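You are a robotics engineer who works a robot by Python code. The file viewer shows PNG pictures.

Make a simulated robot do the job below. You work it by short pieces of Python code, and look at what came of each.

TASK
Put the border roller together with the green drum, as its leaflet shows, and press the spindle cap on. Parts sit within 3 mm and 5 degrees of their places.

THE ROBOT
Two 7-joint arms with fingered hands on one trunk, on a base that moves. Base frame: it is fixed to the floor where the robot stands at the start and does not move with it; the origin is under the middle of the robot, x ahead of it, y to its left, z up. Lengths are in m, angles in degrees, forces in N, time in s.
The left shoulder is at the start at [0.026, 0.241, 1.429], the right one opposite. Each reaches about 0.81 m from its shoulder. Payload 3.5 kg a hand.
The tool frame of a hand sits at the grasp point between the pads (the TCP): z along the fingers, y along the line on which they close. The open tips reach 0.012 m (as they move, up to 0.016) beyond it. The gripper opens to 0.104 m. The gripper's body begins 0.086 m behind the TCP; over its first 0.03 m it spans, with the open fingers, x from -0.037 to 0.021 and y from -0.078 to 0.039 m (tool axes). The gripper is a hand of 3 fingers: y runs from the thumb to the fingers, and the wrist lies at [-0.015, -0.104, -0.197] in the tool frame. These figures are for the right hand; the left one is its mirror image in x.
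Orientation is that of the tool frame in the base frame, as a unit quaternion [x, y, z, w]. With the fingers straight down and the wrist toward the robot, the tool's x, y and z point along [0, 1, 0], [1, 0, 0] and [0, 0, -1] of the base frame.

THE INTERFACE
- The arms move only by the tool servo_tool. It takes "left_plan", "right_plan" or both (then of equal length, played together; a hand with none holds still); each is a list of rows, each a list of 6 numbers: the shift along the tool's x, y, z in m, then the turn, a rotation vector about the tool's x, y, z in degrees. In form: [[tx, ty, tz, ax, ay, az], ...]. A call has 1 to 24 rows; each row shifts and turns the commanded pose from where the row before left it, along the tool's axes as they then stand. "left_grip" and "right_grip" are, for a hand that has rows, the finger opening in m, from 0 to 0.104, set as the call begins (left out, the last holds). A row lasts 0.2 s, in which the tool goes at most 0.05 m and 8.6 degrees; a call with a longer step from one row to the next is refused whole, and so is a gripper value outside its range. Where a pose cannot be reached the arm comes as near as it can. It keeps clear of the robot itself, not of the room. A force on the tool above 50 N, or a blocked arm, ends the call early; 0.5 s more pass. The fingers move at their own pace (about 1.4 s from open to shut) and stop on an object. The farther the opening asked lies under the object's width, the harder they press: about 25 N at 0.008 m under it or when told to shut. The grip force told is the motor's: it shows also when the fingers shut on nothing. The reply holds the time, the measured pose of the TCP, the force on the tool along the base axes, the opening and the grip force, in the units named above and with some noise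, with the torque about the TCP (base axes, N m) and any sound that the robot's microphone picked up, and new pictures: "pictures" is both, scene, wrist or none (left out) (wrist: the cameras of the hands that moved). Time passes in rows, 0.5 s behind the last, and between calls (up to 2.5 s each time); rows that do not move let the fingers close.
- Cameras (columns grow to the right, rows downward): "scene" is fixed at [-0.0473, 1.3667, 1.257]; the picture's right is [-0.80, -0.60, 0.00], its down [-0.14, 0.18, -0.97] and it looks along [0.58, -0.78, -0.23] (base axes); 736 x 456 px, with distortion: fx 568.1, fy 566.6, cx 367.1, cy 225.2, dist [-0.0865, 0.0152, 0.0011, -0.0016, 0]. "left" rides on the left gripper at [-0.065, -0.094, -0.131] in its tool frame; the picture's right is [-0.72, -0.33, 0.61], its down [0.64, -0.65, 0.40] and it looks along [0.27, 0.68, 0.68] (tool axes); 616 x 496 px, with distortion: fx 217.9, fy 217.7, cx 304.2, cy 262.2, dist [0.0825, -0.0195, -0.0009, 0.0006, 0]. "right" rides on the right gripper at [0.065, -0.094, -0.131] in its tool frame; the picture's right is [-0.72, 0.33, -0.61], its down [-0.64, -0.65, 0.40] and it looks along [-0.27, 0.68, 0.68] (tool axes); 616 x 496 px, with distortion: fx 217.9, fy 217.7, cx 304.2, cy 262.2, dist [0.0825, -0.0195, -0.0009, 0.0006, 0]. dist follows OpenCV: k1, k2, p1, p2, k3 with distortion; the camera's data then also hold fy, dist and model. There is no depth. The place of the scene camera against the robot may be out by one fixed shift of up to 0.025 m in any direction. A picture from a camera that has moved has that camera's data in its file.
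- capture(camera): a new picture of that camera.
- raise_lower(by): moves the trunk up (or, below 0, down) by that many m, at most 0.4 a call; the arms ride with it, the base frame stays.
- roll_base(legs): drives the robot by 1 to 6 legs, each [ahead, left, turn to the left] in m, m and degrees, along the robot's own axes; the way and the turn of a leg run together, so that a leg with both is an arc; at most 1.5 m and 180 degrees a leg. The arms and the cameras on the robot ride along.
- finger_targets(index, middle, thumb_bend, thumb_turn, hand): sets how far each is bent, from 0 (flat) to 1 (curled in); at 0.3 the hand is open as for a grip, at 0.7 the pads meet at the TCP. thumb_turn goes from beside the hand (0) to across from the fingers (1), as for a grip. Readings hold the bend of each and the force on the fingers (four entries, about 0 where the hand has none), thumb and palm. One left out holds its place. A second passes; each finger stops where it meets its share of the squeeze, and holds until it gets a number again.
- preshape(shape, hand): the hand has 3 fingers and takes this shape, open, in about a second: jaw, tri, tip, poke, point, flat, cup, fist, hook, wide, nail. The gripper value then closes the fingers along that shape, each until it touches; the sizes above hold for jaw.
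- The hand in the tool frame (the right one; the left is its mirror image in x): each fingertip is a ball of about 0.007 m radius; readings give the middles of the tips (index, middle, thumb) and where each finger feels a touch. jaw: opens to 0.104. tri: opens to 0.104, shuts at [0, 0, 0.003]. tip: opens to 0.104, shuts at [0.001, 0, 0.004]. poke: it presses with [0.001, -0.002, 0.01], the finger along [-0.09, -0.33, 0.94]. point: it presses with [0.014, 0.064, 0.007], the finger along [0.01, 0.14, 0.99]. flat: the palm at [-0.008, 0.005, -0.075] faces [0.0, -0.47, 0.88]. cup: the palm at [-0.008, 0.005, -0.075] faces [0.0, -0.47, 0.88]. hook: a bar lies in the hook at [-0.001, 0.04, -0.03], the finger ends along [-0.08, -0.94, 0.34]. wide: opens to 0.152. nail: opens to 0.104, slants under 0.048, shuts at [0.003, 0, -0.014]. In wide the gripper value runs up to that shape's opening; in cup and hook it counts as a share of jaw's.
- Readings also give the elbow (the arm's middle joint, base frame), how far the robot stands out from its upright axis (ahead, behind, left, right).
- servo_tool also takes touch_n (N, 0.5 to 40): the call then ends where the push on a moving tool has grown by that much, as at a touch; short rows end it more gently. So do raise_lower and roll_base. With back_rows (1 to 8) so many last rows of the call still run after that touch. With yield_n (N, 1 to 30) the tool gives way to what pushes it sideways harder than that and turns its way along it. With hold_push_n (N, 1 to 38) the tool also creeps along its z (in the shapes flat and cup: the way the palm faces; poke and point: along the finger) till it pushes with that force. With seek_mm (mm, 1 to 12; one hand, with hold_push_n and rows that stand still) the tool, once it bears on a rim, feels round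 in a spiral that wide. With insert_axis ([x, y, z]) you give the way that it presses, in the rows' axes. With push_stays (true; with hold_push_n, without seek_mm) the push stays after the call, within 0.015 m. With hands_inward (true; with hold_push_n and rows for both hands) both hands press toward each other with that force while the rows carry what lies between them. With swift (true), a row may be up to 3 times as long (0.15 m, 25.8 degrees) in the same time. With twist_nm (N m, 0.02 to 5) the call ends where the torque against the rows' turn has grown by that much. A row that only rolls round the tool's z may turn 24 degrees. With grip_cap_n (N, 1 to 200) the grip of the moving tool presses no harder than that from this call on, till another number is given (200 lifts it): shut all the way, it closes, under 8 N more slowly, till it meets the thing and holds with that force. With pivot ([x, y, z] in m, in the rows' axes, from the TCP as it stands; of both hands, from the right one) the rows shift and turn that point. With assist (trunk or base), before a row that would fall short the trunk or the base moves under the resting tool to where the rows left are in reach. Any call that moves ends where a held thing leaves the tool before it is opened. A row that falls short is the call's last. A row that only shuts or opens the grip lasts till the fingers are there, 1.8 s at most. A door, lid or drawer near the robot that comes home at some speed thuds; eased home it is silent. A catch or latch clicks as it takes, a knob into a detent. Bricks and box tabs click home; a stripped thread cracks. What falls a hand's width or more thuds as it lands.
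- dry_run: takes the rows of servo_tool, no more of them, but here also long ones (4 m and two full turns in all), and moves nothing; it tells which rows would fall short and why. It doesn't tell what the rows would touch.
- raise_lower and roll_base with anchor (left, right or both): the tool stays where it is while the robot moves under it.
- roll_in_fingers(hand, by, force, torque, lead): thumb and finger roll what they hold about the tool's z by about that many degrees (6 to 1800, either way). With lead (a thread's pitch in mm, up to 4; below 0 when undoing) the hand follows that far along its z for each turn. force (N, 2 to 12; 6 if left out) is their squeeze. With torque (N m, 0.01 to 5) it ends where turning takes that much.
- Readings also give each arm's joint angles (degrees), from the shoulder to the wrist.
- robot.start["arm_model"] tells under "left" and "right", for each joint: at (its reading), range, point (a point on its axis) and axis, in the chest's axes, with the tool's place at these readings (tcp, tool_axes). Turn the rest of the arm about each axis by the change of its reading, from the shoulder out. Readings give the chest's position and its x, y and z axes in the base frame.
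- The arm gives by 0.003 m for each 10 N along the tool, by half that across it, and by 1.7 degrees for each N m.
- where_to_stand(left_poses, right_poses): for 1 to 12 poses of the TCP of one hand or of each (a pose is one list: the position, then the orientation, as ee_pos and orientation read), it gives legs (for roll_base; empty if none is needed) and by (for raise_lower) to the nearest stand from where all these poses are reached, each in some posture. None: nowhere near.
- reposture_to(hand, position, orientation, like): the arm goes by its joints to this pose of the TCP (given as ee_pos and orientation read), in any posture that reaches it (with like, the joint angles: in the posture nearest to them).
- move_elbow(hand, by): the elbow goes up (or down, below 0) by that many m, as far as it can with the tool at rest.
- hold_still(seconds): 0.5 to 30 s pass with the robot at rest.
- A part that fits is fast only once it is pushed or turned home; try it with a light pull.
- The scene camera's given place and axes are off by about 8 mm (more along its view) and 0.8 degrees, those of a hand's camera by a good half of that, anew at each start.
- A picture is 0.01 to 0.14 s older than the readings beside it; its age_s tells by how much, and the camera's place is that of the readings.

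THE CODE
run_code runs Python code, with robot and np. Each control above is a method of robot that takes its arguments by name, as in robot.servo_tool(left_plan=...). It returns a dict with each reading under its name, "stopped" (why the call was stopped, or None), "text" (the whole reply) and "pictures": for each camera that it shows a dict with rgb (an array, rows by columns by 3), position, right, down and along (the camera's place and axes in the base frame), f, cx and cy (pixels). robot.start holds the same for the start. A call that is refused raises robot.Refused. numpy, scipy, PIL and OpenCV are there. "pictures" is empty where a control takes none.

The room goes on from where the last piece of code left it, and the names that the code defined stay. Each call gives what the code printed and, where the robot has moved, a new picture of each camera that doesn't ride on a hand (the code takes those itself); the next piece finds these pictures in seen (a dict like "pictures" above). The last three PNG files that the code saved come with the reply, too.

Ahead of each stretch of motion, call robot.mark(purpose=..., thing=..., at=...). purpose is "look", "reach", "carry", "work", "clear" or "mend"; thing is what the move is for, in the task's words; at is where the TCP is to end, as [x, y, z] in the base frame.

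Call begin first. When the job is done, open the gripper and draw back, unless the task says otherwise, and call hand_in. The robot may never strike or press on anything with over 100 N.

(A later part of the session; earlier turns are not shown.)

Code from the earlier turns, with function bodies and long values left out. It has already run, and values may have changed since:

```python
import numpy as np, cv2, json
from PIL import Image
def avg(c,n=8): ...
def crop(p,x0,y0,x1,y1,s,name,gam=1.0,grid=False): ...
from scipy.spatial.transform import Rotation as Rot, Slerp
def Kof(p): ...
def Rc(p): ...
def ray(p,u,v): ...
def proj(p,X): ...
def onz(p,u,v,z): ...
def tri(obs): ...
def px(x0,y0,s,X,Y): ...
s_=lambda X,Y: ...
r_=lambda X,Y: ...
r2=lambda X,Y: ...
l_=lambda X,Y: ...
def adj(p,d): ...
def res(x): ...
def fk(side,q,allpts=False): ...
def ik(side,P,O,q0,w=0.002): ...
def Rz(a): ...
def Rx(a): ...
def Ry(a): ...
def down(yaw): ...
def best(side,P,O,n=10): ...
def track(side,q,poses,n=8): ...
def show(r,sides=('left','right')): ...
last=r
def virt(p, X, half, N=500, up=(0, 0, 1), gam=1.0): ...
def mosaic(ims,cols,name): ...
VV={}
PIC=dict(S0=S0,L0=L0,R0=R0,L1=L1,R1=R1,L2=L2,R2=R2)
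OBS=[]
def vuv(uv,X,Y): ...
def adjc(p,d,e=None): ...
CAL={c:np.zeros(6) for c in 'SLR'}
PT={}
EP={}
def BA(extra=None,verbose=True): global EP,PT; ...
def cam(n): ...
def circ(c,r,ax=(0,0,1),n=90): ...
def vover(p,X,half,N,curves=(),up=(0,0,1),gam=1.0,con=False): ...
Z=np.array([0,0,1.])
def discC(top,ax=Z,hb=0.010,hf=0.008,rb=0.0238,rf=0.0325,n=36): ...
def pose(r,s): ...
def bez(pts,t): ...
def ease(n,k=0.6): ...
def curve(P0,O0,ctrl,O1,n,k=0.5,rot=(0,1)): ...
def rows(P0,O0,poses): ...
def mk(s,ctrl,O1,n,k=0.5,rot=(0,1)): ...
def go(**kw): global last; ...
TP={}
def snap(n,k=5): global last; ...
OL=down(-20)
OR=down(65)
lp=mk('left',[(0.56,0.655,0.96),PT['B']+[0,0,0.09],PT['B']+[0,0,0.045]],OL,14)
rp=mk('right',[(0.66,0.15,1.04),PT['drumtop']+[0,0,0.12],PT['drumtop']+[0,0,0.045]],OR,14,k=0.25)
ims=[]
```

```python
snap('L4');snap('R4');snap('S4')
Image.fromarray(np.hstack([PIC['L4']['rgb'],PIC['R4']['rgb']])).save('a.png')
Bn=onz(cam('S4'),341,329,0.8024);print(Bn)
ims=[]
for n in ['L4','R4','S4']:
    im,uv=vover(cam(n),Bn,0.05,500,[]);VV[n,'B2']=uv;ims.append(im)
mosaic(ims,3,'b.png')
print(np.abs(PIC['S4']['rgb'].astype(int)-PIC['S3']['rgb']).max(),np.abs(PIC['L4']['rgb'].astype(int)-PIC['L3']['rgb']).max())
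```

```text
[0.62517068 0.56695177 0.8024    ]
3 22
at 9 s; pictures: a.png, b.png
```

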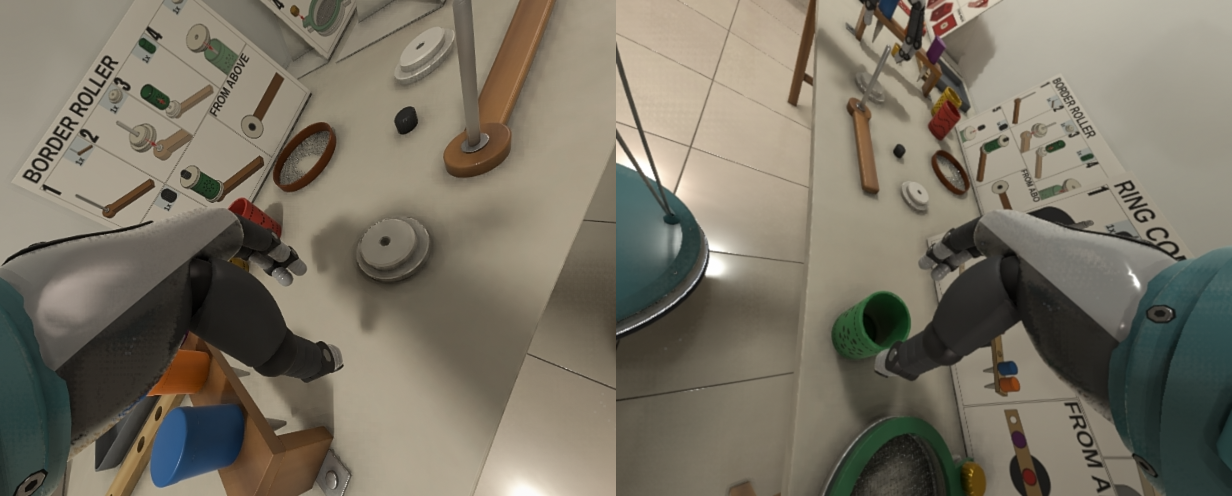

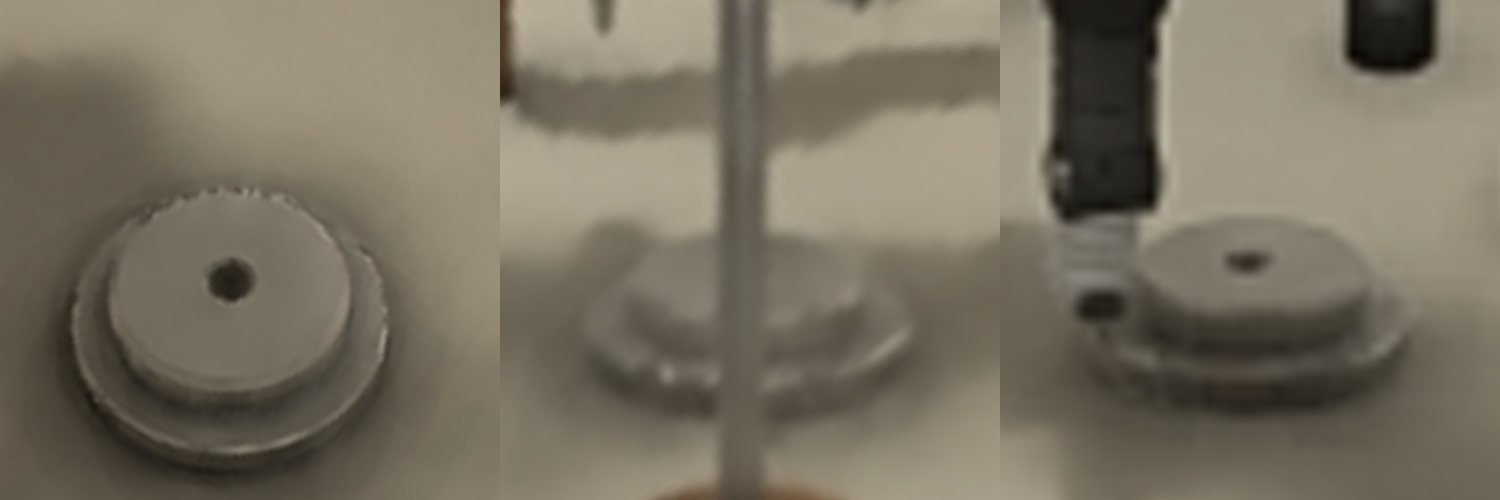

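```python
def add(n,k,uv,X,Y,s=0.3): OBS.append((n,k)+vuv(uv,X,Y)+(s,))
add('L4','B2',VV['L4','B2'],230,280)
OBS.append(('S0','B2')+vuv(VV['S4','B2'],1248,261)+(0.3,))
add('L4','sbase',VV['L3','sbase'],988,216);add('L4','A',VV['L3','A'],1390,214)
add('R4','drumtop',VV['R3','drumtop'],217,618);add('R4','tip',VV['R3','tip'],631,640,0.5);add('R4','A',VV['R3','A'],1020,626);add('R4','cap',VV['R3','cap'],1433,648)
ex=lambda X:[[(X['B2'][2]-X['B'][2])/0.0002]]
BA(ex)
```

```text
L0 [('tip', [-0.1, -0.2]), ('sbase', [0.2, 0.2]), ('A', [0.1, -0.1]), ('cap', [0.0, -0.0]), ('drumtop', [-0.0, 0.2]), ('hend', [-0.4, -0.2])]
L1 [('B', [-0.1, 0.1]), ('A', [0.1, 0.1]), ('cap', [-0.1, -0.1]), ('tip', [-0.0, -0.1]), ('sbase', [0.2, -0.2])]
L2 [('B', [0.2, 0.1]), ('A', [-0.1, 0.1]), ('cap', [-0.0, -0.2]), ('tip', [0.0, 0.0]), ('sbase', [-0.1, 0.1])]
L4 [('B2', [-0.1, -0.0]), ('sbase', [0.0, 0.0]), ('A', [0.0, -0.1])]
R0 [('tip', [0.0, -0.1]), ('sbase', [0.0, 0.1]), ('A', [0.2, -0.1]), ('cap', [-0.0, 0.1]), ('drumtop', [-0.2, 0.3]), ('hend', [-0.1, 0.6])]
R1 [('B', [0.0, -0.1]), ('A', [0.0, 0.1]), ('cap', [-0.0, 0.0]), ('tip', [-0.7, -0.1]), ('sbase', [0.2, 0.0])]
R2 [('B', [0.1, -0.0]), ('cap', [-0.3, 0.1]), ('tip', [0.0, -0.1]), ('sbase', [0.1, -0.0])]
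R4 [('drumtop', [0.1, 0.0]), ('tip', [-0.5, -0.3]), ('A', [0.1, -0.0]), ('cap', [-0.0, 0.1])]
S0 [('tip', [-0.2, 0.3]), ('sbase', [0.1, -0.2]), ('A', [-0.1, -0.0]), ('cap', [-0.3, 0.1]), ('drumtop', [0.3, -0.1]), ('hend', [-0.2, -0.1]), ('B', [-0.0, -0.1]), ('B2', [0.2, 0.1])]
cost 18.576403478436966
S [-0.0064  0.0041  0.0028 -0.0015 -0.0045 -0.0023] [0.0057 0.0057 0.0066 0.0039 0.0041 0.0055]
L [ 0.0017 -0.001   0.0058 -0.0118  0.0084 -0.0054] [0.0021 0.0017 0.0028 0.0031 0.0025 0.0023]
R [ 0.0012 -0.0009 -0.0037 -0.0012 -0.0008 -0.0001] [0.002  0.0018 0.0027 0.0023 0.0025 0.0024]
A [0.747  0.3339 0.7965] [0.0011 0.0011 0.0031]
B [0.6205 0.6561 0.7965] [0.0016 0.0013 0.0031]
B2 [0.6253 0.5716 0.7965] [0.0016 0.0012 0.0032]
cap [0.7033 0.4297 0.7863] [0.0012 0.0011 0.0031]
drumtop [0.6653 0.0637 0.848 ] [0.0012 0.0012 0.0033]
hend [0.6559 0.2868 0.7888] [0.0023 0.002  0.0039]
sbase [0.6134 0.4647 0.7923] [0.0013 0.0012 0.0031]
tip [0.6135 0.4644 0.8929] [0.0013 0.0011 0.0031]
at 9 s; pictures: none, as the robot has not moved
```

```python
B=PT['B2'];D=PT['drumtop']
robot.mark(purpose='reach',thing='lower end disc and green drum',at=(B+[0,0,0.016]).round(4).tolist())
lp=mk('left',[(B[0],B[1]+0.02,0.846),(B[0],B[1],0.835),B+[0,0,0.016]],OL,7)
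rp=mk('right',[D+[0,0,0.02],D+[0,0,-0.018]],OR,7)
go(left_plan=lp,right_plan=rp,left_grip=0.057,right_grip=0.072)
print(last['left_fingertips'],last['right_fingertips'])
snap('L5');snap('R5');snap('S5')
ims=[]
def tips(s):
    P,O=pose(last,s);return P+np.array(last[s+'_fingertips'])@O.T
for n,k,h in [('L5','B2',0.05),('S5','B2',0.05),('R5','drumtop',0.05),('L5','sbase',0.03),('L5','cap',0.02),('R5','A',0.04)]:
    cv=[PT[k]] if k!='drumtop' else [circ(PT[k],0.0275,n=36)]
    if k in ('A','B2'): cv=discC(PT[k])
    cv+=[tips('left'),tips('right')]
    im,uv=vover(cam(n),PT[k],h,500,cv);VV[n,k]=uv;ims.append(im)
mosaic(ims,3,'b.png')
```

```text
t 11.0 stopped None
left [0.6227, 0.5734, 0.8116] [0.819, 0.574, 0.001, -0.001] F [0.0, -0.4, -1.1] T [-0.01, 0.04, 0.01] w 0.056 g 0.0 q [17.5, 29.1, -28.7, 97.7, 32.7, -57.9, -2.1] ff [0.0, 0.0, 0.0, 0.0, 0.0, 0.0]
right [0.6644, 0.0652, 0.8296] [0.216, 0.976, -0.004, -0.002] F [0.1, 0.1, -0.1] T [-0.03, 0.01, 0.0] w 0.071 g 0.1 q [19.3, 60.1, -36.9, 95.2, 84.0, -45.7, -44.6] ff [0.0, 0.1, 0.0, 0.0, 0.0, 0.0]
["left joints allow a turn about the tool's z of: [120.0, -80.0]", "right joints allow a turn about the tool's z of: [270.0, -150.0]"]
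[[-0.0062, 0.0351, 0.0031], [0.0112, 0.0352, 0.0028], [0.0001, -0.0359, 0.0027]] [[0.0058, 0.0433, 0.0038], [-0.011, 0.0424, 0.0036], [0.0, -0.0437, 0.003]]
at 11 s; pictures: scene, b.png
```

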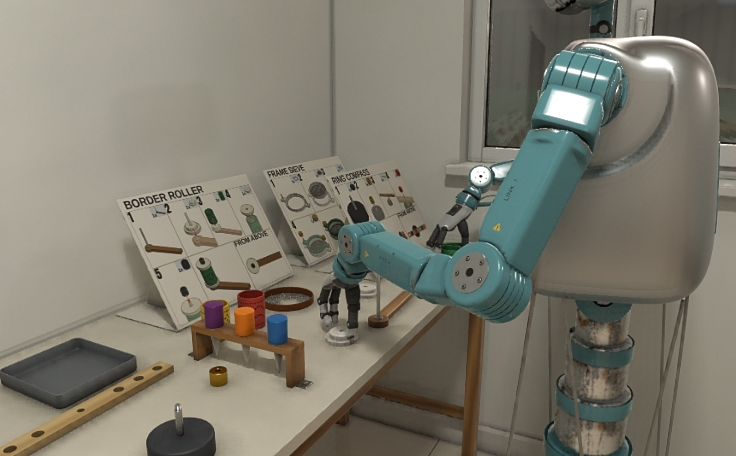

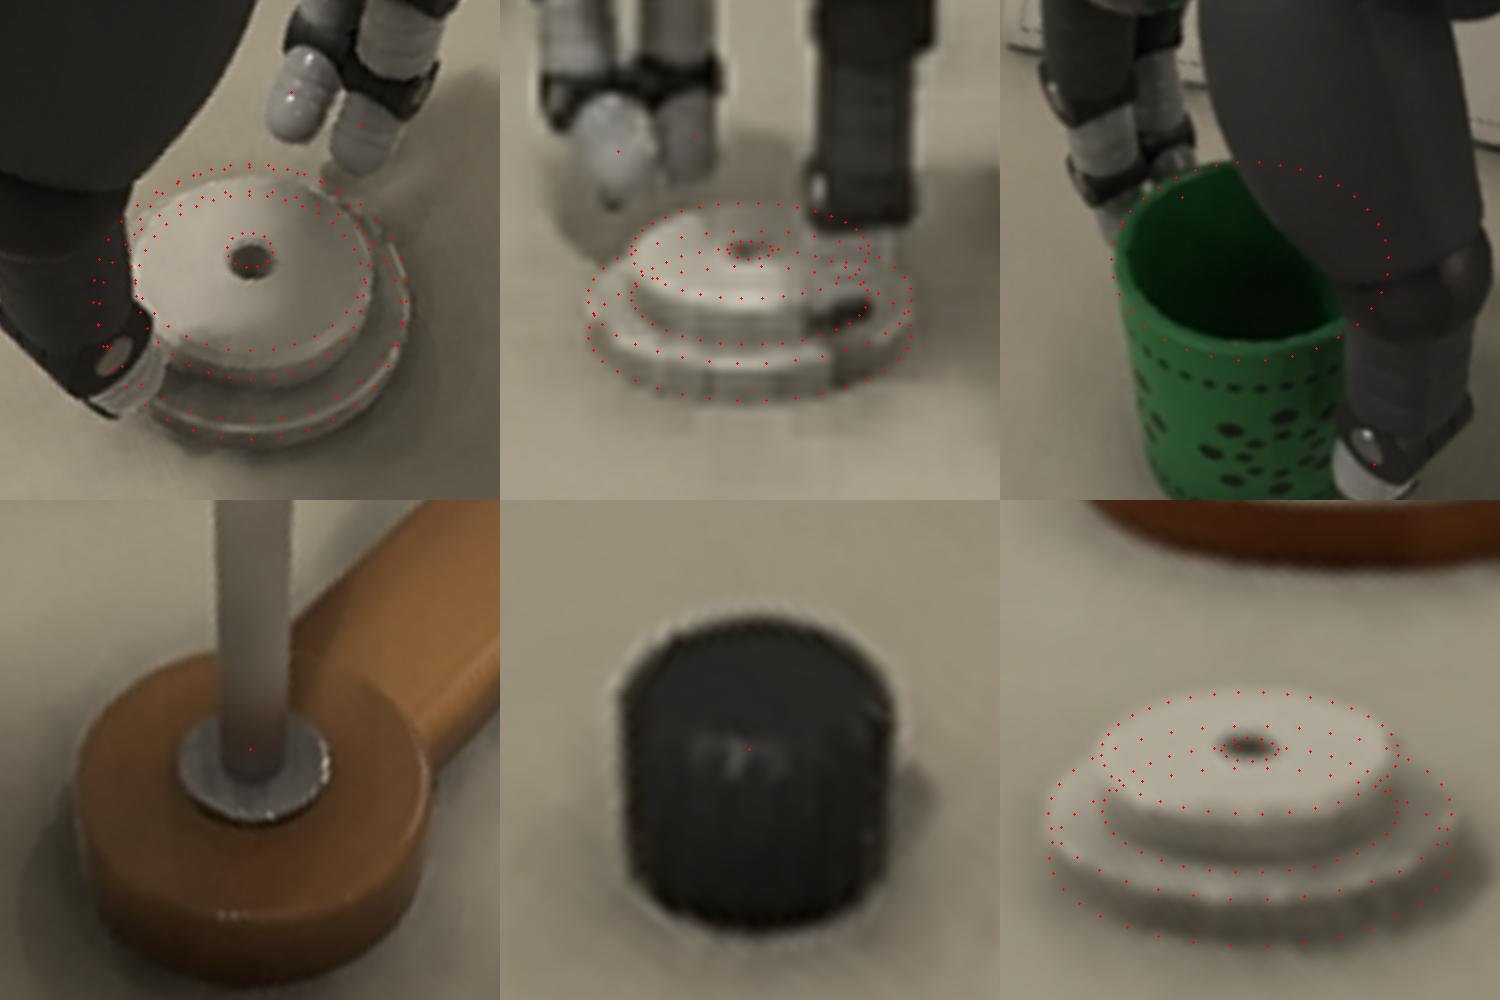

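```python
A_=[]
for i in range(8):
    r=robot.capture(camera='left');p=r['pictures']['left']
    A_.append(np.concatenate([p['position'],p['along']]))
print(r.keys());print(np.array(A_).round(4));print(PIC['L5']['position'],PIC['L5']['along'])
print(r['text'])
```

```text
dict_keys(['stopped', 'text', 'taken', 'pictures'])
[[ 0.5125  0.5433  0.9412  0.7321  0.021  -0.6809]
 [ 0.5125  0.5433  0.9412  0.7321  0.021  -0.6809]
 [ 0.5125  0.5433  0.9412  0.7321  0.021  -0.6809]
 [ 0.5125  0.5433  0.9412  0.7321  0.021  -0.6809]
 [ 0.5125  0.5433  0.9412  0.7321  0.021  -0.6809]
 [ 0.5125  0.5433  0.9412  0.7321  0.021  -0.6809]
 [ 0.5125  0.5433  0.9412  0.7321  0.021  -0.6809]
 [ 0.5125  0.5433  0.9412  0.7321  0.021  -0.6809]]
[0.5125 0.5433 0.9412] [ 0.7321  0.021  -0.6809]
taken
at 11 s; pictures: none, as the robot has not moved
```

```python
TP['L0']=pose(robot.start,'left');TP['R0']=pose(robot.start,'right')
for n in TP:
    P,O=TP[n];p=PIC[n];print(n,(O.T@(p['position']-P)).round(4),(O.T@p['along']).round(4),(O.T@p['right']).round(4))
add('L5','B2',VV['L5','B2'],250,262);add('L5','sbase',VV['L5','sbase'],254,764);add('L5','cap',VV['L5','cap'],757,767);add('R5','A',VV['R5','A'],1248,747);add('R5','drumtop',VV['R5','drumtop'],1252,256,0.6)
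BA(ex,False)
for n in EP: print(n,(EP[n]*1000).round(1))
```

```text
L3 [-0.0645 -0.0933 -0.1306] [0.2706 0.682  0.6794] [-0.7197 -0.3254  0.6133]
R3 [ 0.0645 -0.0926 -0.1299] [-0.271   0.6807  0.6807] [-0.7193  0.3267 -0.6131]
L4 [-0.0645 -0.0933 -0.1306] [0.2706 0.682  0.6794] [-0.7197 -0.3254  0.6133]
R4 [ 0.0645 -0.0926 -0.1299] [-0.271   0.6807  0.6807] [-0.7193  0.3267 -0.6131]
L5 [-0.0655 -0.0934 -0.1297] [0.2676 0.6813 0.6813] [-0.7197 -0.3288  0.6115]
R5 [ 0.0645 -0.095  -0.1303] [-0.2716  0.6841  0.6769] [-0.7189  0.3234 -0.6153]
L0 [-0.0637 -0.094  -0.1302] [0.2685 0.6843 0.6781] [-0.7191 -0.3259  0.6137]
R0 [ 0.0649 -0.0931 -0.1306] [-0.2674  0.684   0.6787] [-0.7197  0.3267 -0.6127]
cost 25.63380904167113
S [-0.0062  0.0037  0.001  -0.0026 -0.0047 -0.0014] [0.0056 0.0055 0.0062 0.0038 0.004  0.0054]
L [ 0.001  -0.001   0.006  -0.0136  0.0086 -0.0034] [0.0019 0.0016 0.0026 0.0029 0.0025 0.0022]
R [ 0.0006 -0.0012 -0.0033 -0.002  -0.0016  0.0007] [0.0019 0.0017 0.0025 0.0023 0.0024 0.0023]
A [0.7466 0.3348 0.7955] [0.001  0.0011 0.0029]
B [0.6204 0.6571 0.7955] [0.0015 0.0013 0.0029]
B2 [0.6252 0.5722 0.7954] [0.0014 0.0012 0.0029]
cap [0.703  0.4305 0.7854] [0.0011 0.0011 0.0029]
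drumtop [0.6652 0.0642 0.846 ] [0.0011 0.0012 0.0031]
hend [0.6556 0.2877 0.7876] [0.0023 0.002  0.0038]
sbase [0.6131 0.4656 0.7915] [0.0012 0.0012 0.0029]
tip [0.6132 0.4652 0.8923] [0.0012 0.0011 0.0029]
L0 [-0.1  0.1 -1.3  0.4  1.  -0.1]
L1 [ 0.1 -0.3  0.2 -1.8 -0.7 -0.2]
L2 [-0.1  0.4 -0.7  1.2  0.8  1.1]
L4 [-0.5 -0.  -0.1 -0.2  0.2 -0.4]
L5 [ 0.4 -0.   0.5  0.1 -0.4 -0.1]
R0 [-1.2 -1.  -0.7 -0.9  1.4 -1. ]
R1 [-0.   0.2 -0.   0.5  0.  -0.1]
R2 [ 0.1 -0.1 -0.1 -0.1 -0.2 -0.1]
R4 [-0.1 -0.2  0.2  0.3 -0.1  0.5]
R5 [ 0.1  0.1 -0.  -0.3  0.1  0. ]
S0 [ 0.  0. -0.  0.  0.  0.]
at 11 s; pictures: none, as the robot has not moved
```

```python
def wrows(s,deltas):
    P,O=pose(last,s);return [[float(v) for v in O.T@np.array(d,float)]+[0,0,0] for d in deltas]
robot.mark(purpose='reach',thing='lower end disc',at=[0.625,0.571,0.795])
go(left_plan=wrows('left',[(0.0012,-0.001,-0.003),(0.001,-0.001,-0.004),(0,0,-0.003)]+[(0,0,-0.001)]*12),touch_n=2.0)
print(last['text'])
snap('L6')
im,uv=vover(cam('L6'),PT['B2'],0.05,700,discC(PT['B2'])+[tips('left')]);VV['L6','B2']=uv
mosaic([im],1,'a.png')
```

```text
t 13.2 stopped stopped in row 8 (left hand): the force on the tool changed by as much as was asked; the commanded pose now lies on the row's line, as far along as the tool got
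left [0.6272, 0.5699, 0.7983] [0.819, 0.574, 0.001, -0.001] F [-0.3, 0.2, 1.3] T [0.0, -0.01, -0.02] w 0.0563 g 0.1 q [17.9, 27.8, -29.4, 94.8, 32.2, -56.0, -2.8] ff [0.1, 0.0, 0.1, 0.0, 1.0, 0.0]
["left joints allow a turn about the tool's z of: [110.0, -80.0]", "stopped in row 8 (left hand): the force on the tool changed by as much as was asked; the commanded pose now lies on the row's line, as far along as the tool got"]
t: 13.2
left_ee_pos: [0.6272, 0.5699, 0.7983]
left_orientation: [0.819, 0.574, 0.001, -0.001]
left_ft_force: [-0.3, 0.2, 1.3]
left_torque: [0.0, -0.01, -0.02]
left_width: 0.0563
left_gripper_force: 0.1
left_shape: jaw
left_bend: [0.48, 0.49, 0.49, 1.0]
left_finger forces: [0.1, 0.0, 0.1, 0.0, 1.0, 0.0]
left_fingertips: [[-0.0062, 0.0351, 0.0031], [0.0112, 0.0352, 0.0028], [-0.0013, -0.0366, 0.0039]]
left_touch: [-, -, [-0.0003, -0.0358, 0.0097]]
left_joint angles: [17.9, 27.8, -29.4, 94.8, 32.2, -56.0, -2.8]
left_elbow: [0.2639, 0.6903, 1.0098]
right_ee_pos: [0.6646, 0.0651, 0.8301]
right_orientation: [0.216, 0.976, -0.004, -0.001]
right_ft_force: [-0.8, -0.9, -0.3]
right_torque: [0.0, 0.01, -0.01]
right_width: 0.071
right_gripper_force: 0.1
right_shape: jaw
right_bend: [0.42, 0.42, 0.44, 0.99]
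right_finger forces: [0.0, 0.0, 0.0, 0.0, 0.0, 0.1]
right_fingertips: [[0.0058, 0.0433, 0.0038], [-0.011, 0.0424, 0.0036], [0.0, -0.0437, 0.003]]
right_joint angles: [19.3, 60.1, -36.9, 95.3, 84.0, -45.7, -44.6]
right_elbow: [0.3982, -0.1612, 1.1137]
left joints allow a turn about the tool's z of: [110.0, -80.0]
trunk travel left (down, up): [-0.364, 0.391]
robot x, y, heading: [0.1974, 0.299, 10.7]
stands out: [0.54, 0.24, 0.443, 0.566]
chest position: [0.2257, 0.3075, 1.2689]
chest axes: [[0.9794, 0.1842, -0.0821], [-0.1848, 0.9828, 0.0], [0.0807, 0.0151, 0.9966]]
stopped in row 8 (left hand): the force on the tool changed by as much as was asked; the commanded pose now lies on the row's line, as far along as the tool got
at 13 s; pictures: scene, a.png
```

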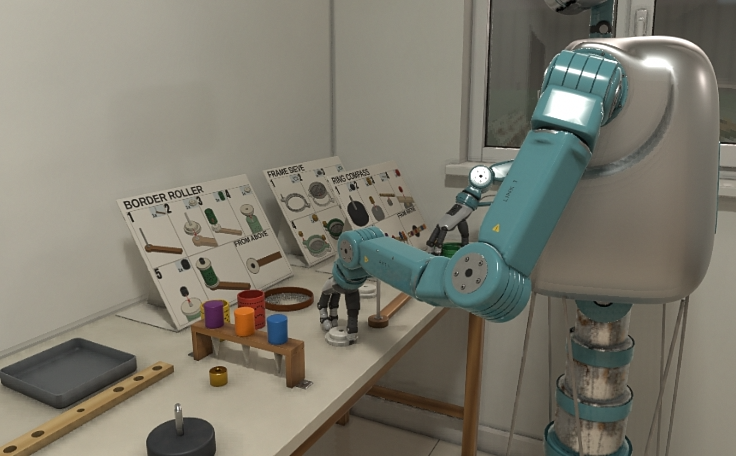

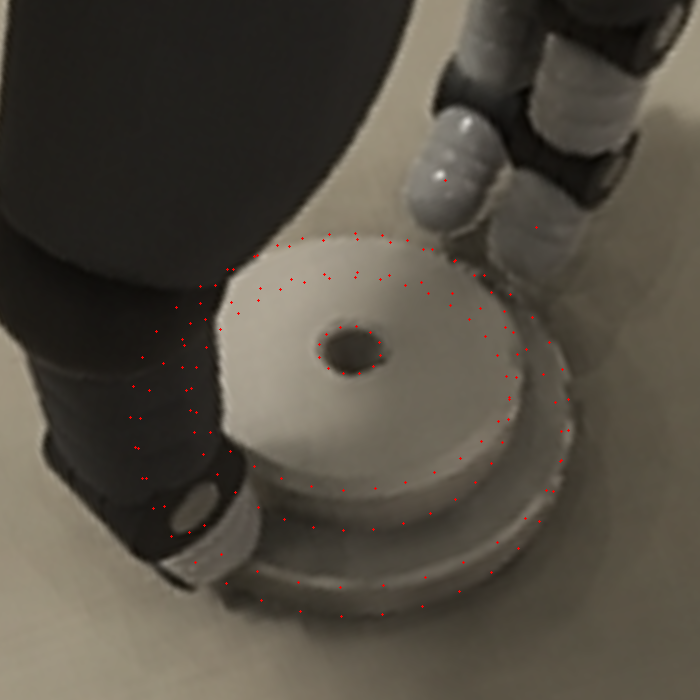

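```python
add('L6','B2',VV['L6','B2'],353,351)
ex=lambda X:[[(X['B2'][2]-X['B'][2])/0.0002,(X['B2'][2]-0.7986)/0.0005]]
BA(ex,False)
def intool(s,X):
    P,O=pose(last,s);return (O.T@(np.array(X)-P)).round(4)
print(intool('left',PT['B2']),intool('right',PT['drumtop']))
```

```text
cost 26.44245428400437
S [-0.0058  0.0013  0.0005 -0.0022 -0.0048 -0.001 ] [0.0056 0.0049 0.0061 0.0037 0.004  0.0053]
L [-0.0007 -0.0019  0.0034 -0.0135  0.0084 -0.0035] [0.0011 0.0013 0.0015 0.0028 0.0024 0.0021]
R [ 0.0022 -0.0023 -0.0058 -0.0018 -0.0013  0.0004] [0.0012 0.0014 0.0015 0.0023 0.0024 0.0023]
A [0.7463 0.3347 0.7986] [0.001  0.0011 0.0006]
B [0.6201 0.6571 0.7986] [0.0015 0.0013 0.0005]
B2 [0.6248 0.5722 0.7985] [0.0014 0.0012 0.0005]
cap [0.7027 0.4304 0.7885] [0.0011 0.0011 0.0008]
drumtop [0.665 0.064 0.849] [0.0011 0.0012 0.0015]
hend [0.6553 0.2876 0.7907] [0.0022 0.002  0.0026]
sbase [0.6128 0.4655 0.7946] [0.0012 0.0012 0.0008]
tip [0.6128 0.4651 0.8954] [0.0012 0.0011 0.0008]
[ 0.0013 -0.0031 -0.0002] [-0.0009 -0.001  -0.0189]
at 13 s; pictures: none, as the robot has not moved
```

```python
robot.mark(purpose='reach',thing='lower end disc and green drum',at=[0.625,0.571,0.799])
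go(left_plan=[[0,-0.002,-0.0006,0,0,0]]+[[0]*6]*3,right_plan=[[0]*6]*4,left_grip=0.038,right_grip=0.045,grip_cap_n=12)
for k in last:
    if 'tips' in k or 'touch' in k: print(k,last[k])
snap('L7');snap('R7')
im,uv=vover(cam('L7'),PT['B2'],0.05,700,discC(PT['B2'])+[tips('left')]);VV['L7','B2']=uv
im2,uv=vover(cam('R7'),PT['drumtop'],0.05,700,[circ(PT['drumtop'],0.0275,n=36),tips('right')])
mosaic([im,im2],2,'a.png')
```

```text
t 14.5 stopped None
left [0.6263, 0.5708, 0.7996] [0.818, 0.575, 0.001, -0.001] F [0.9, 1.9, 2.1] T [-0.04, -0.04, 0.04] w 0.0457 g 12.3 q [17.7, 28.1, -29.2, 95.3, 32.3, -55.9, -2.8] ff [6.5, 3.1, 0.1, 0.0, 9.3, 0.0]
right [0.6646, 0.065, 0.83] [0.216, 0.976, -0.004, -0.001] F [-0.5, 0.0, 0.3] T [0.01, 0.0, 0.01] w 0.0487 g 11.9 q [19.3, 60.1, -36.9, 95.3, 84.0, -45.7, -44.6] ff [6.3, 4.4, 0.0, 0.0, 10.4, 0.0]
["left joints allow a turn about the tool's z of: [110.0, -80.0]", "right joints allow a turn about the tool's z of: [270.0, -150.0]"]
left_fingertips [[-0.0064, 0.0288, 0.0038], [0.0107, 0.0316, 0.0039], [0.0004, -0.0321, 0.0034]]
left_touch [[-0.0052, 0.0302, 0.0101], [0.0067, 0.0302, 0.0119], [0.0032, -0.0298, 0.0068]]
right_fingertips [[0.0063, 0.0311, 0.0044], [-0.0112, 0.032, 0.0043], [-0.0002, -0.033, 0.003]]
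right_touch [[0.0044, 0.0272, 0.0038], [-0.0097, 0.0278, 0.0038], [-0.0002, -0.0267, 0.0032]]
at 14 s; pictures: scene, a.png
```

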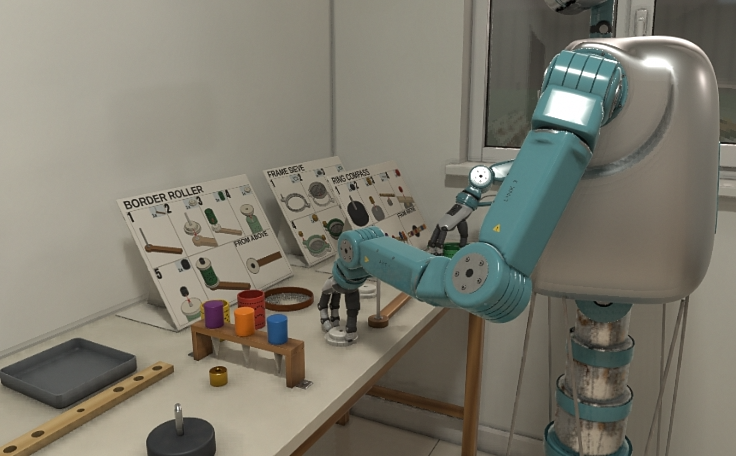

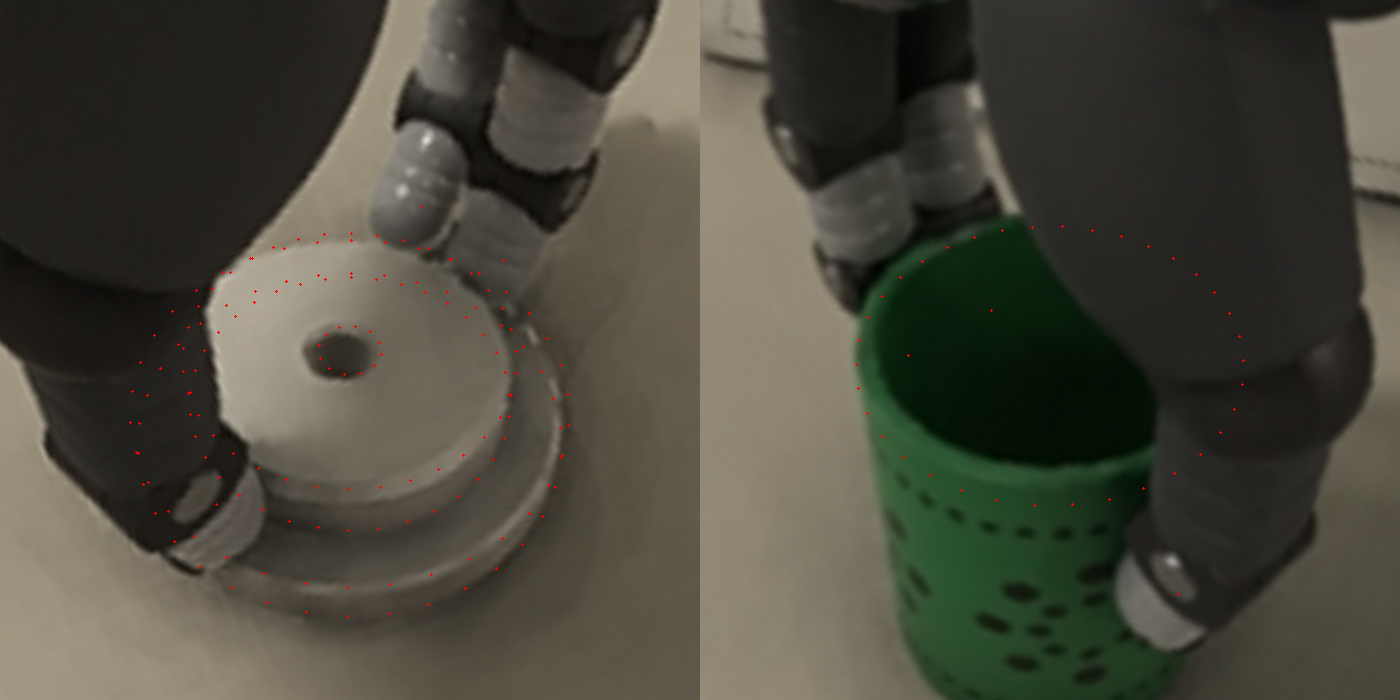

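```python
robot.mark(purpose='mend',thing='lower end disc',at=[0.625,0.571,0.801])
go(left_plan=[[0]*6,[0,0,-0.0012,0,0,0]],left_grip=0.050)
go(left_plan=[[0]*6]*3,left_grip=0.034,grip_cap_n=12)
def ft(s):
    print(last[s+'_fingertips'],last.get(s+'_touch'))
ft('left')
snap('L8')
im,uv=vover(cam('L8'),PT['B2'],0.05,700,discC(PT['B2'])+[tips('left')]);VV['L8','B2']=uv
mosaic([im],1,'a.png')
```

```text
t 15.4 stopped None
left [0.6261, 0.5705, 0.7996] [0.818, 0.575, 0.0, -0.002] F [0.2, 0.5, 1.0] T [-0.01, 0.0, 0.01] w 0.05 g 0.0 q [17.7, 28.1, -29.3, 95.3, 32.3, -56.0, -2.8] ff [0.3, 0.5, 0.0, 0.0, 0.2, 0.0]
["left joints allow a turn about the tool's z of: [110.0, -80.0]"]
t 16.6 stopped None
left [0.6255, 0.5707, 0.7995] [0.818, 0.575, 0.0, -0.002] F [-0.8, 0.2, 1.2] T [-0.03, -0.03, -0.03] w 0.0446 g 12.0 q [17.6, 28.2, -29.2, 95.5, 32.4, -56.1, -2.8] ff [6.6, 4.2, 0.0, 0.0, 11.0, 0.0]
["left joints allow a turn about the tool's z of: [110.0, -80.0]"]
[[-0.0066, 0.03, 0.0036], [0.0114, 0.0324, 0.0041], [-0.0002, -0.0315, 0.0029]] [[-0.0029, 0.031, 0.0125], [0.0069, 0.03, 0.0121], [0.0027, -0.0299, 0.0075]]
at 17 s; pictures: scene, a.png
```

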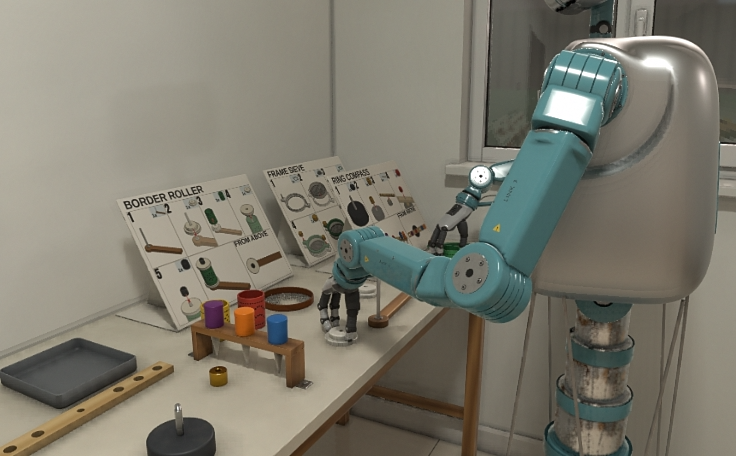

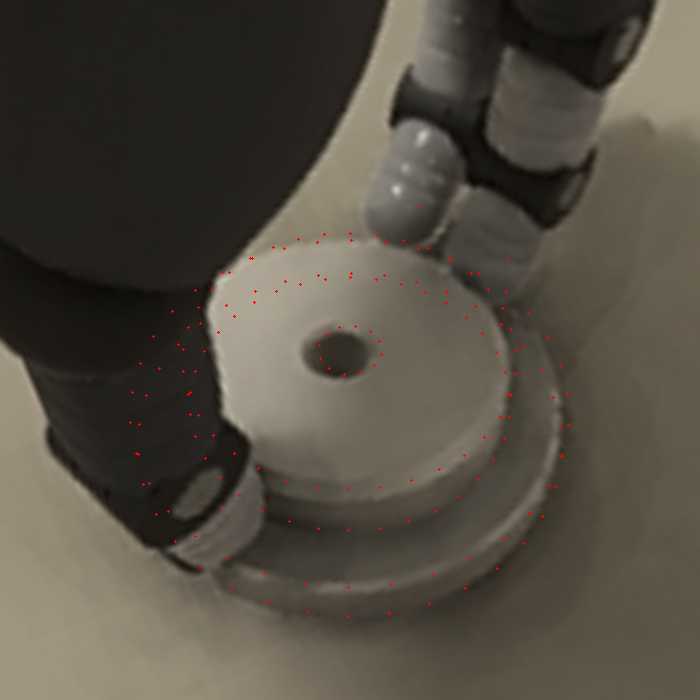

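```python
robot.mark(purpose='carry',thing='lower end disc and green drum',at=[0.625,0.571,0.815])
go(left_plan=wrows('left',[(0,0,0.003),(0,0,0.005),(0,0,0.006)]),right_plan=wrows('right',[(0,0,0.003),(0,0,0.005),(0,0,0.006)]))
ft('left');ft('right')
snap('L9');snap('S9');snap('R9')
def camtool(n,s):
    # tool pose as given by the camera pose of the picture
    p=PIC[n];sg=-1 if s=='left' else 1
    Rn=np.array([[-0.7195,sg*0.3263,-sg*0.613],[0,0,0],[-sg*0.2697,0.683,0.6788]]);Rn[0]/=np.linalg.norm(Rn[0]);Rn[2]-=Rn[0]*(Rn[0]@Rn[2]);Rn[2]/=np.linalg.norm(Rn[2]);Rn[1]=np.cross(Rn[2],Rn[0])
    O=Rc(p)@Rn;return np.array(p['position'])-O@np.array([sg*0.0647,-0.0936,-0.1303]),O
for n in ['L6','L7','L8','L9']: print(n,camtool(n,'left')[0].round(4),TP[n][0])
c8=onz(cam('L8'),*vuv(VV['L8','B2'],338,354),0.7986);P,O=camtool('L8','left');hB=O.T@(c8-P);print(hB)
P,O=camtool('L9','left');c=P+O@hB
ims=[vover(cam(n),c,0.05,700,discC(c))[0] for n in('L9','S9')]
mosaic(ims,2,'a.png')
```

```text
t 17.5 stopped None
left [0.6239, 0.5709, 0.8134] [0.818, 0.575, 0.0, -0.002] F [-0.2, 0.3, 0.5] T [0.02, 0.03, 0.03] w 0.0446 g 11.5 q [17.9, 28.9, -28.8, 97.9, 32.6, -58.4, -1.7] ff [6.6, 4.4, 0.1, 0.0, 10.8, 0.0]
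right [0.6647, 0.065, 0.8443] [0.216, 0.976, -0.004, -0.001] F [0.6, 0.2, 0.6] T [0.01, 0.04, -0.01] w 0.0482 g 9.5 q [19.6, 61.7, -36.2, 97.6, 84.1, -46.6, -42.6] ff [5.4, 4.3, 0.0, 0.0, 9.9, 0.0]
["left joints allow a turn about the tool's z of: [120.0, -80.0]", "right joints allow a turn about the tool's z of: [170.0, -150.0]"]
[[-0.0066, 0.03, 0.0036], [0.0114, 0.0324, 0.0041], [-0.0002, -0.0315, 0.0029]] [[-0.003, 0.0324, 0.0122], [0.0073, 0.0314, 0.0116], [0.0029, -0.0296, 0.0086]]
[[0.0063, 0.0311, 0.0044], [-0.0109, 0.0309, 0.0042], [-0.0002, -0.033, 0.003]] [[0.0043, 0.0278, 0.0035], [-0.0101, 0.0265, 0.0039], [-0.0005, -0.0281, 0.0033]]
L6 [0.6271 0.5693 0.7992] [0.6272 0.5699 0.7983]
L7 [0.6248 0.5715 0.8001] [0.6263 0.5708 0.7996]
L8 [0.6242 0.5717 0.8004] [0.6255 0.5707 0.7995]
L9 [0.6248 0.5715 0.8132] [0.6239 0.5709 0.8134]
[ 0.00153    -0.00132103  0.00183439]
at 18 s; pictures: scene, a.png
```

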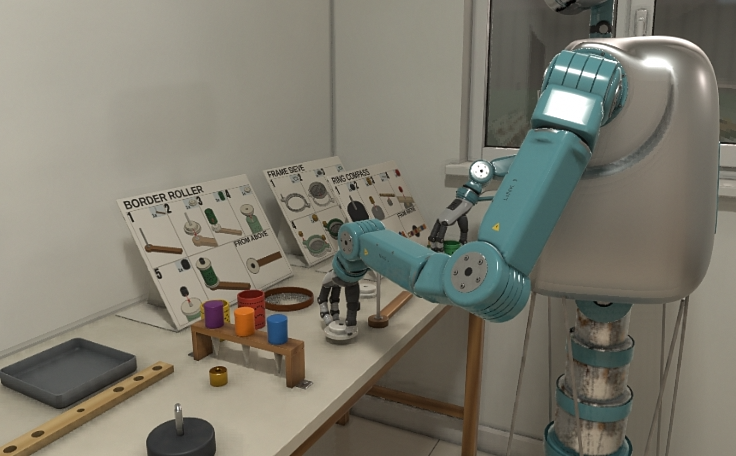

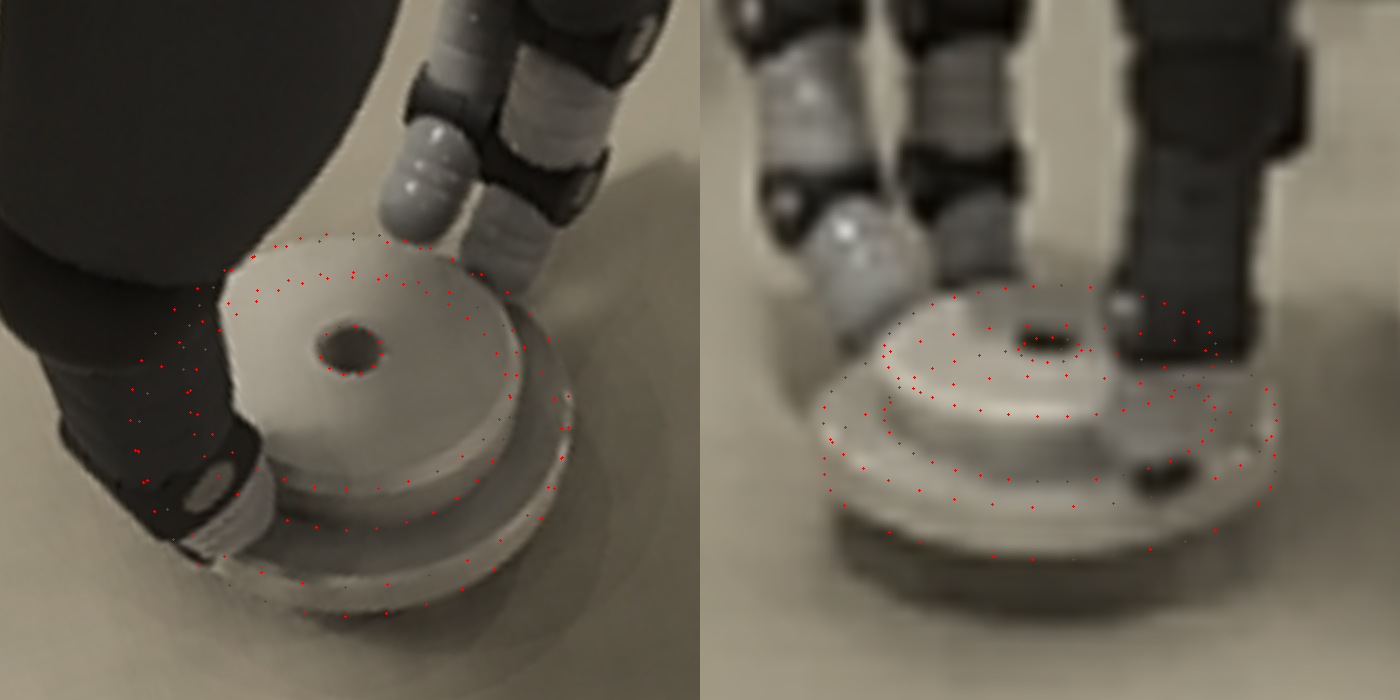

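```python
SP=(PT['tip']+PT['sbase'])/2;SP[2]=PT['tip'][2]
tgt=SP+[0,0,0.018+0.009]-OL@hB;print(tgt)
robot.mark(purpose='carry',thing='lower end disc',at=tgt.round(4).tolist())
P0=pose(last,'left')[0]
lp=mk('left',[(P0[0],P0[1],0.93),(P0[0],P0[1]-0.01,0.955),(tgt[0],tgt[1],0.96),tgt],OL,13)
P0=pose(last,'right')[0]
rp=mk('right',[(P0[0],P0[1],0.89),(0.645,0.16,0.89),(0.64,0.25,0.89)],OR,13)
go(left_plan=lp,right_plan=rp);ft('left')
snap('L10');snap('S10');snap('R10')
P,O=camtool('L10','left');c=P+O@hB;print(P,c,c-SP)
line=np.array([[SP[0],SP[1],z] for z in np.arange(0.795,0.93,0.004)])
ims=[]
for n in('L10','R10','S10'):
    im,uv=vover(cam(n),c-[0,0,0.02],0.05,600,discC(c)+[line]);VV[n,'c']=uv;ims.append(im)
mosaic(ims,3,'a.png')
Image.fromarray(np.hstack([PIC['L10']['rgb'],PIC['R10']['rgb']])).save('b.png')
```

```text
[0.61352042 0.46342009 0.92420446]
t 20.5 stopped None
left [0.6136, 0.4631, 0.924] [0.819, 0.574, -0.003, 0.003] F [-0.1, -0.1, -0.3] T [-0.03, 0.01, 0.01] w 0.0446 g 11.8 q [26.3, 20.6, -36.7, 117.0, 22.8, -83.3, 16.2] ff [6.5, 4.1, 0.0, 0.0, 10.9, 0.1]
right [0.64, 0.2493, 0.8894] [0.216, 0.976, 0.0, 0.001] F [-0.1, 0.2, -1.6] T [-0.04, 0.0, 0.0] w 0.0483 g 10.0 q [31.7, 40.8, -45.5, 111.6, 51.4, -62.3, -6.3] ff [5.6, 4.3, 0.1, 0.0, 9.4, 0.0]
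["left joints allow a turn about the tool's z of: [200.0, -70.0]", "right joints allow a turn about the tool's z of: [110.0, -180.0]"]
[[-0.0066, 0.03, 0.0036], [0.0114, 0.0324, 0.0041], [-0.0002, -0.0315, 0.0029]] [[-0.0036, 0.0326, 0.0118], [0.0077, 0.0307, 0.0117], [0.0028, -0.0299, 0.0079]]
[0.61294467 0.46317348 0.92539025] [0.61222214 0.46504555 0.92353976] [-0.00058021 -0.00026408  0.02816969]
at 21 s; pictures: scene, a.png, b.png
```

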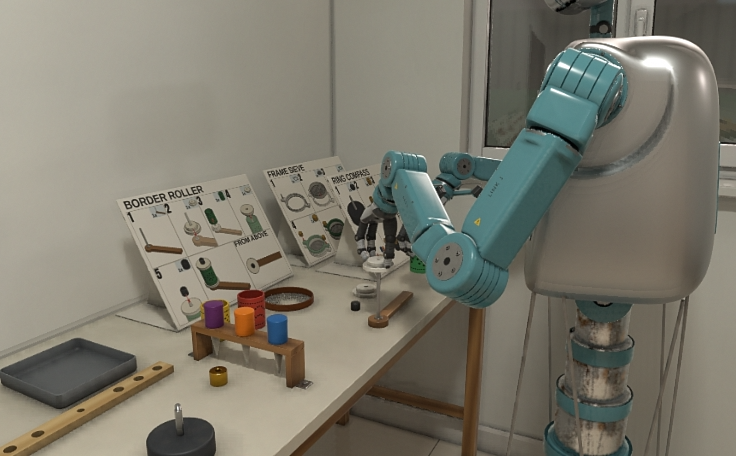

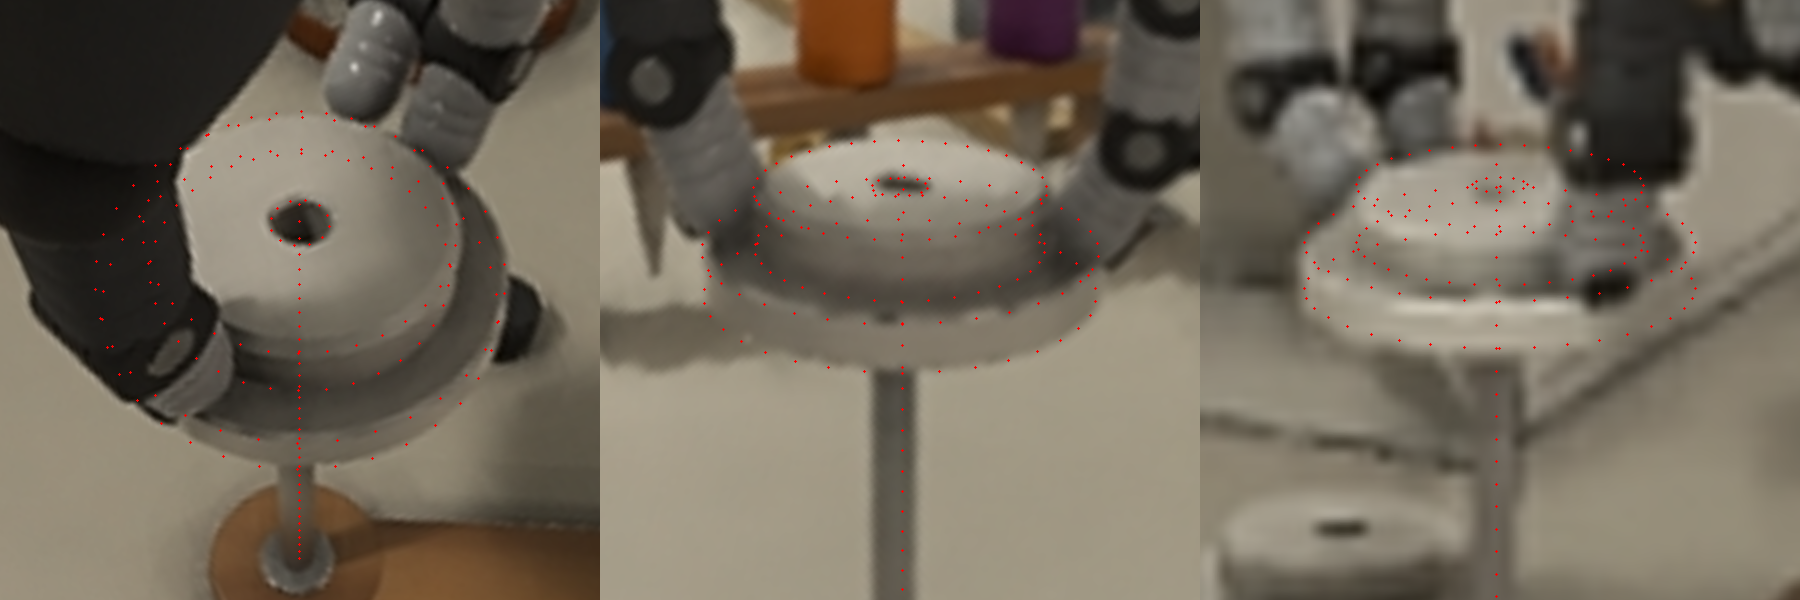

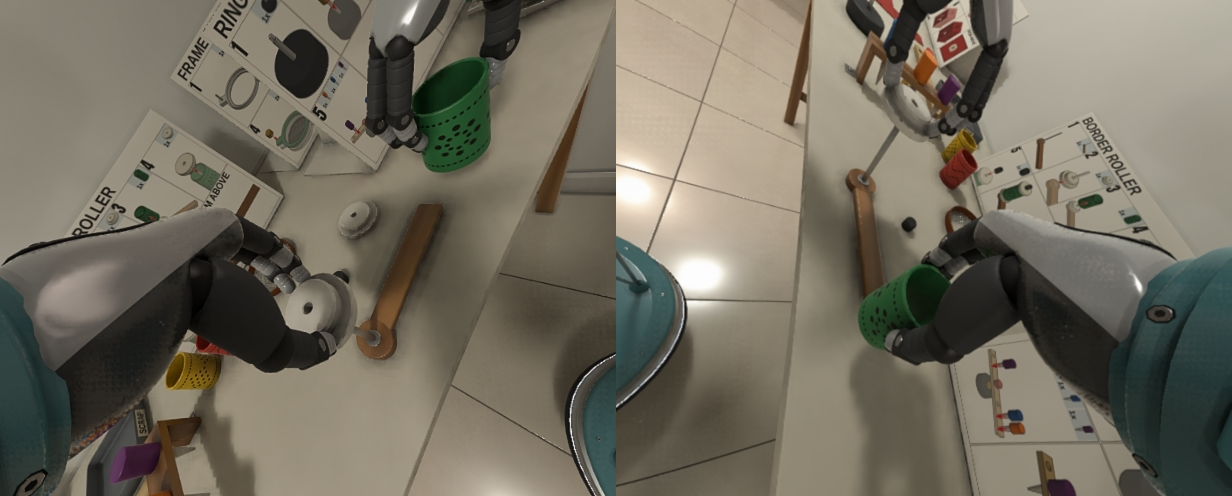

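```python
robot.mark(purpose='carry',thing='lower end disc',at=[0.6125,0.4635,0.89])
go(left_plan=wrows('left',[(-0.0011,0.0004,-0.003),(0,0,-0.003)]+[(0,0,-0.002)]*5+[(0,0,-0.004)]*5),touch_n=2.5);ft('left')
def look3(i,s,h,cf,dz=0.02,half=0.05,cams='LRS',name='a.png'):
    ns=[c+str(i) for c in cams]
    for n in ns: snap(n)
    P,O=camtool(s[0].upper()+str(i),s);c=P+O@h;print('P',P.round(4),'c',c.round(4),'c-SP',(c-SP).round(4),'tilt',np.degrees(O[:2,2]).round(2))
    line=np.array([[SP[0],SP[1],z] for z in np.arange(0.7954,0.896,0.005)])
    ims=[]
    for n in ns:
        im,uv=vover(cam(n),c-[0,0,dz],half,600,cf(c)+[line]);VV[n,'c']=uv;ims.append(im)
    mosaic(ims,3,name);return c
c=look3(11,'left',hB,discC)
```

```text
t 23.3 stopped None
left [0.6138, 0.4631, 0.8892] [0.819, 0.574, -0.003, 0.003] F [0.0, 0.6, -0.3] T [0.0, -0.04, 0.02] w 0.0446 g 11.6 q [23.1, 21.1, -37.8, 113.1, 20.8, -76.6, 15.1] ff [6.4, 4.3, 0.0, 0.0, 11.0, 0.0]
["left joints allow a turn about the tool's z of: [200.0, -70.0]"]
[[-0.0066, 0.03, 0.0036], [0.0114, 0.0324, 0.0041], [-0.0002, -0.0315, 0.0029]] [[-0.0033, 0.0312, 0.0118], [0.0064, 0.0306, 0.0124], [0.0025, -0.0306, 0.0082]]
P [0.6135 0.4635 0.8892] c [0.6128 0.4654 0.8873] c-SP [ 0.     0.    -0.008] tilt [-0.04 -0.48]
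at 23 s; pictures: scene, a.png
```

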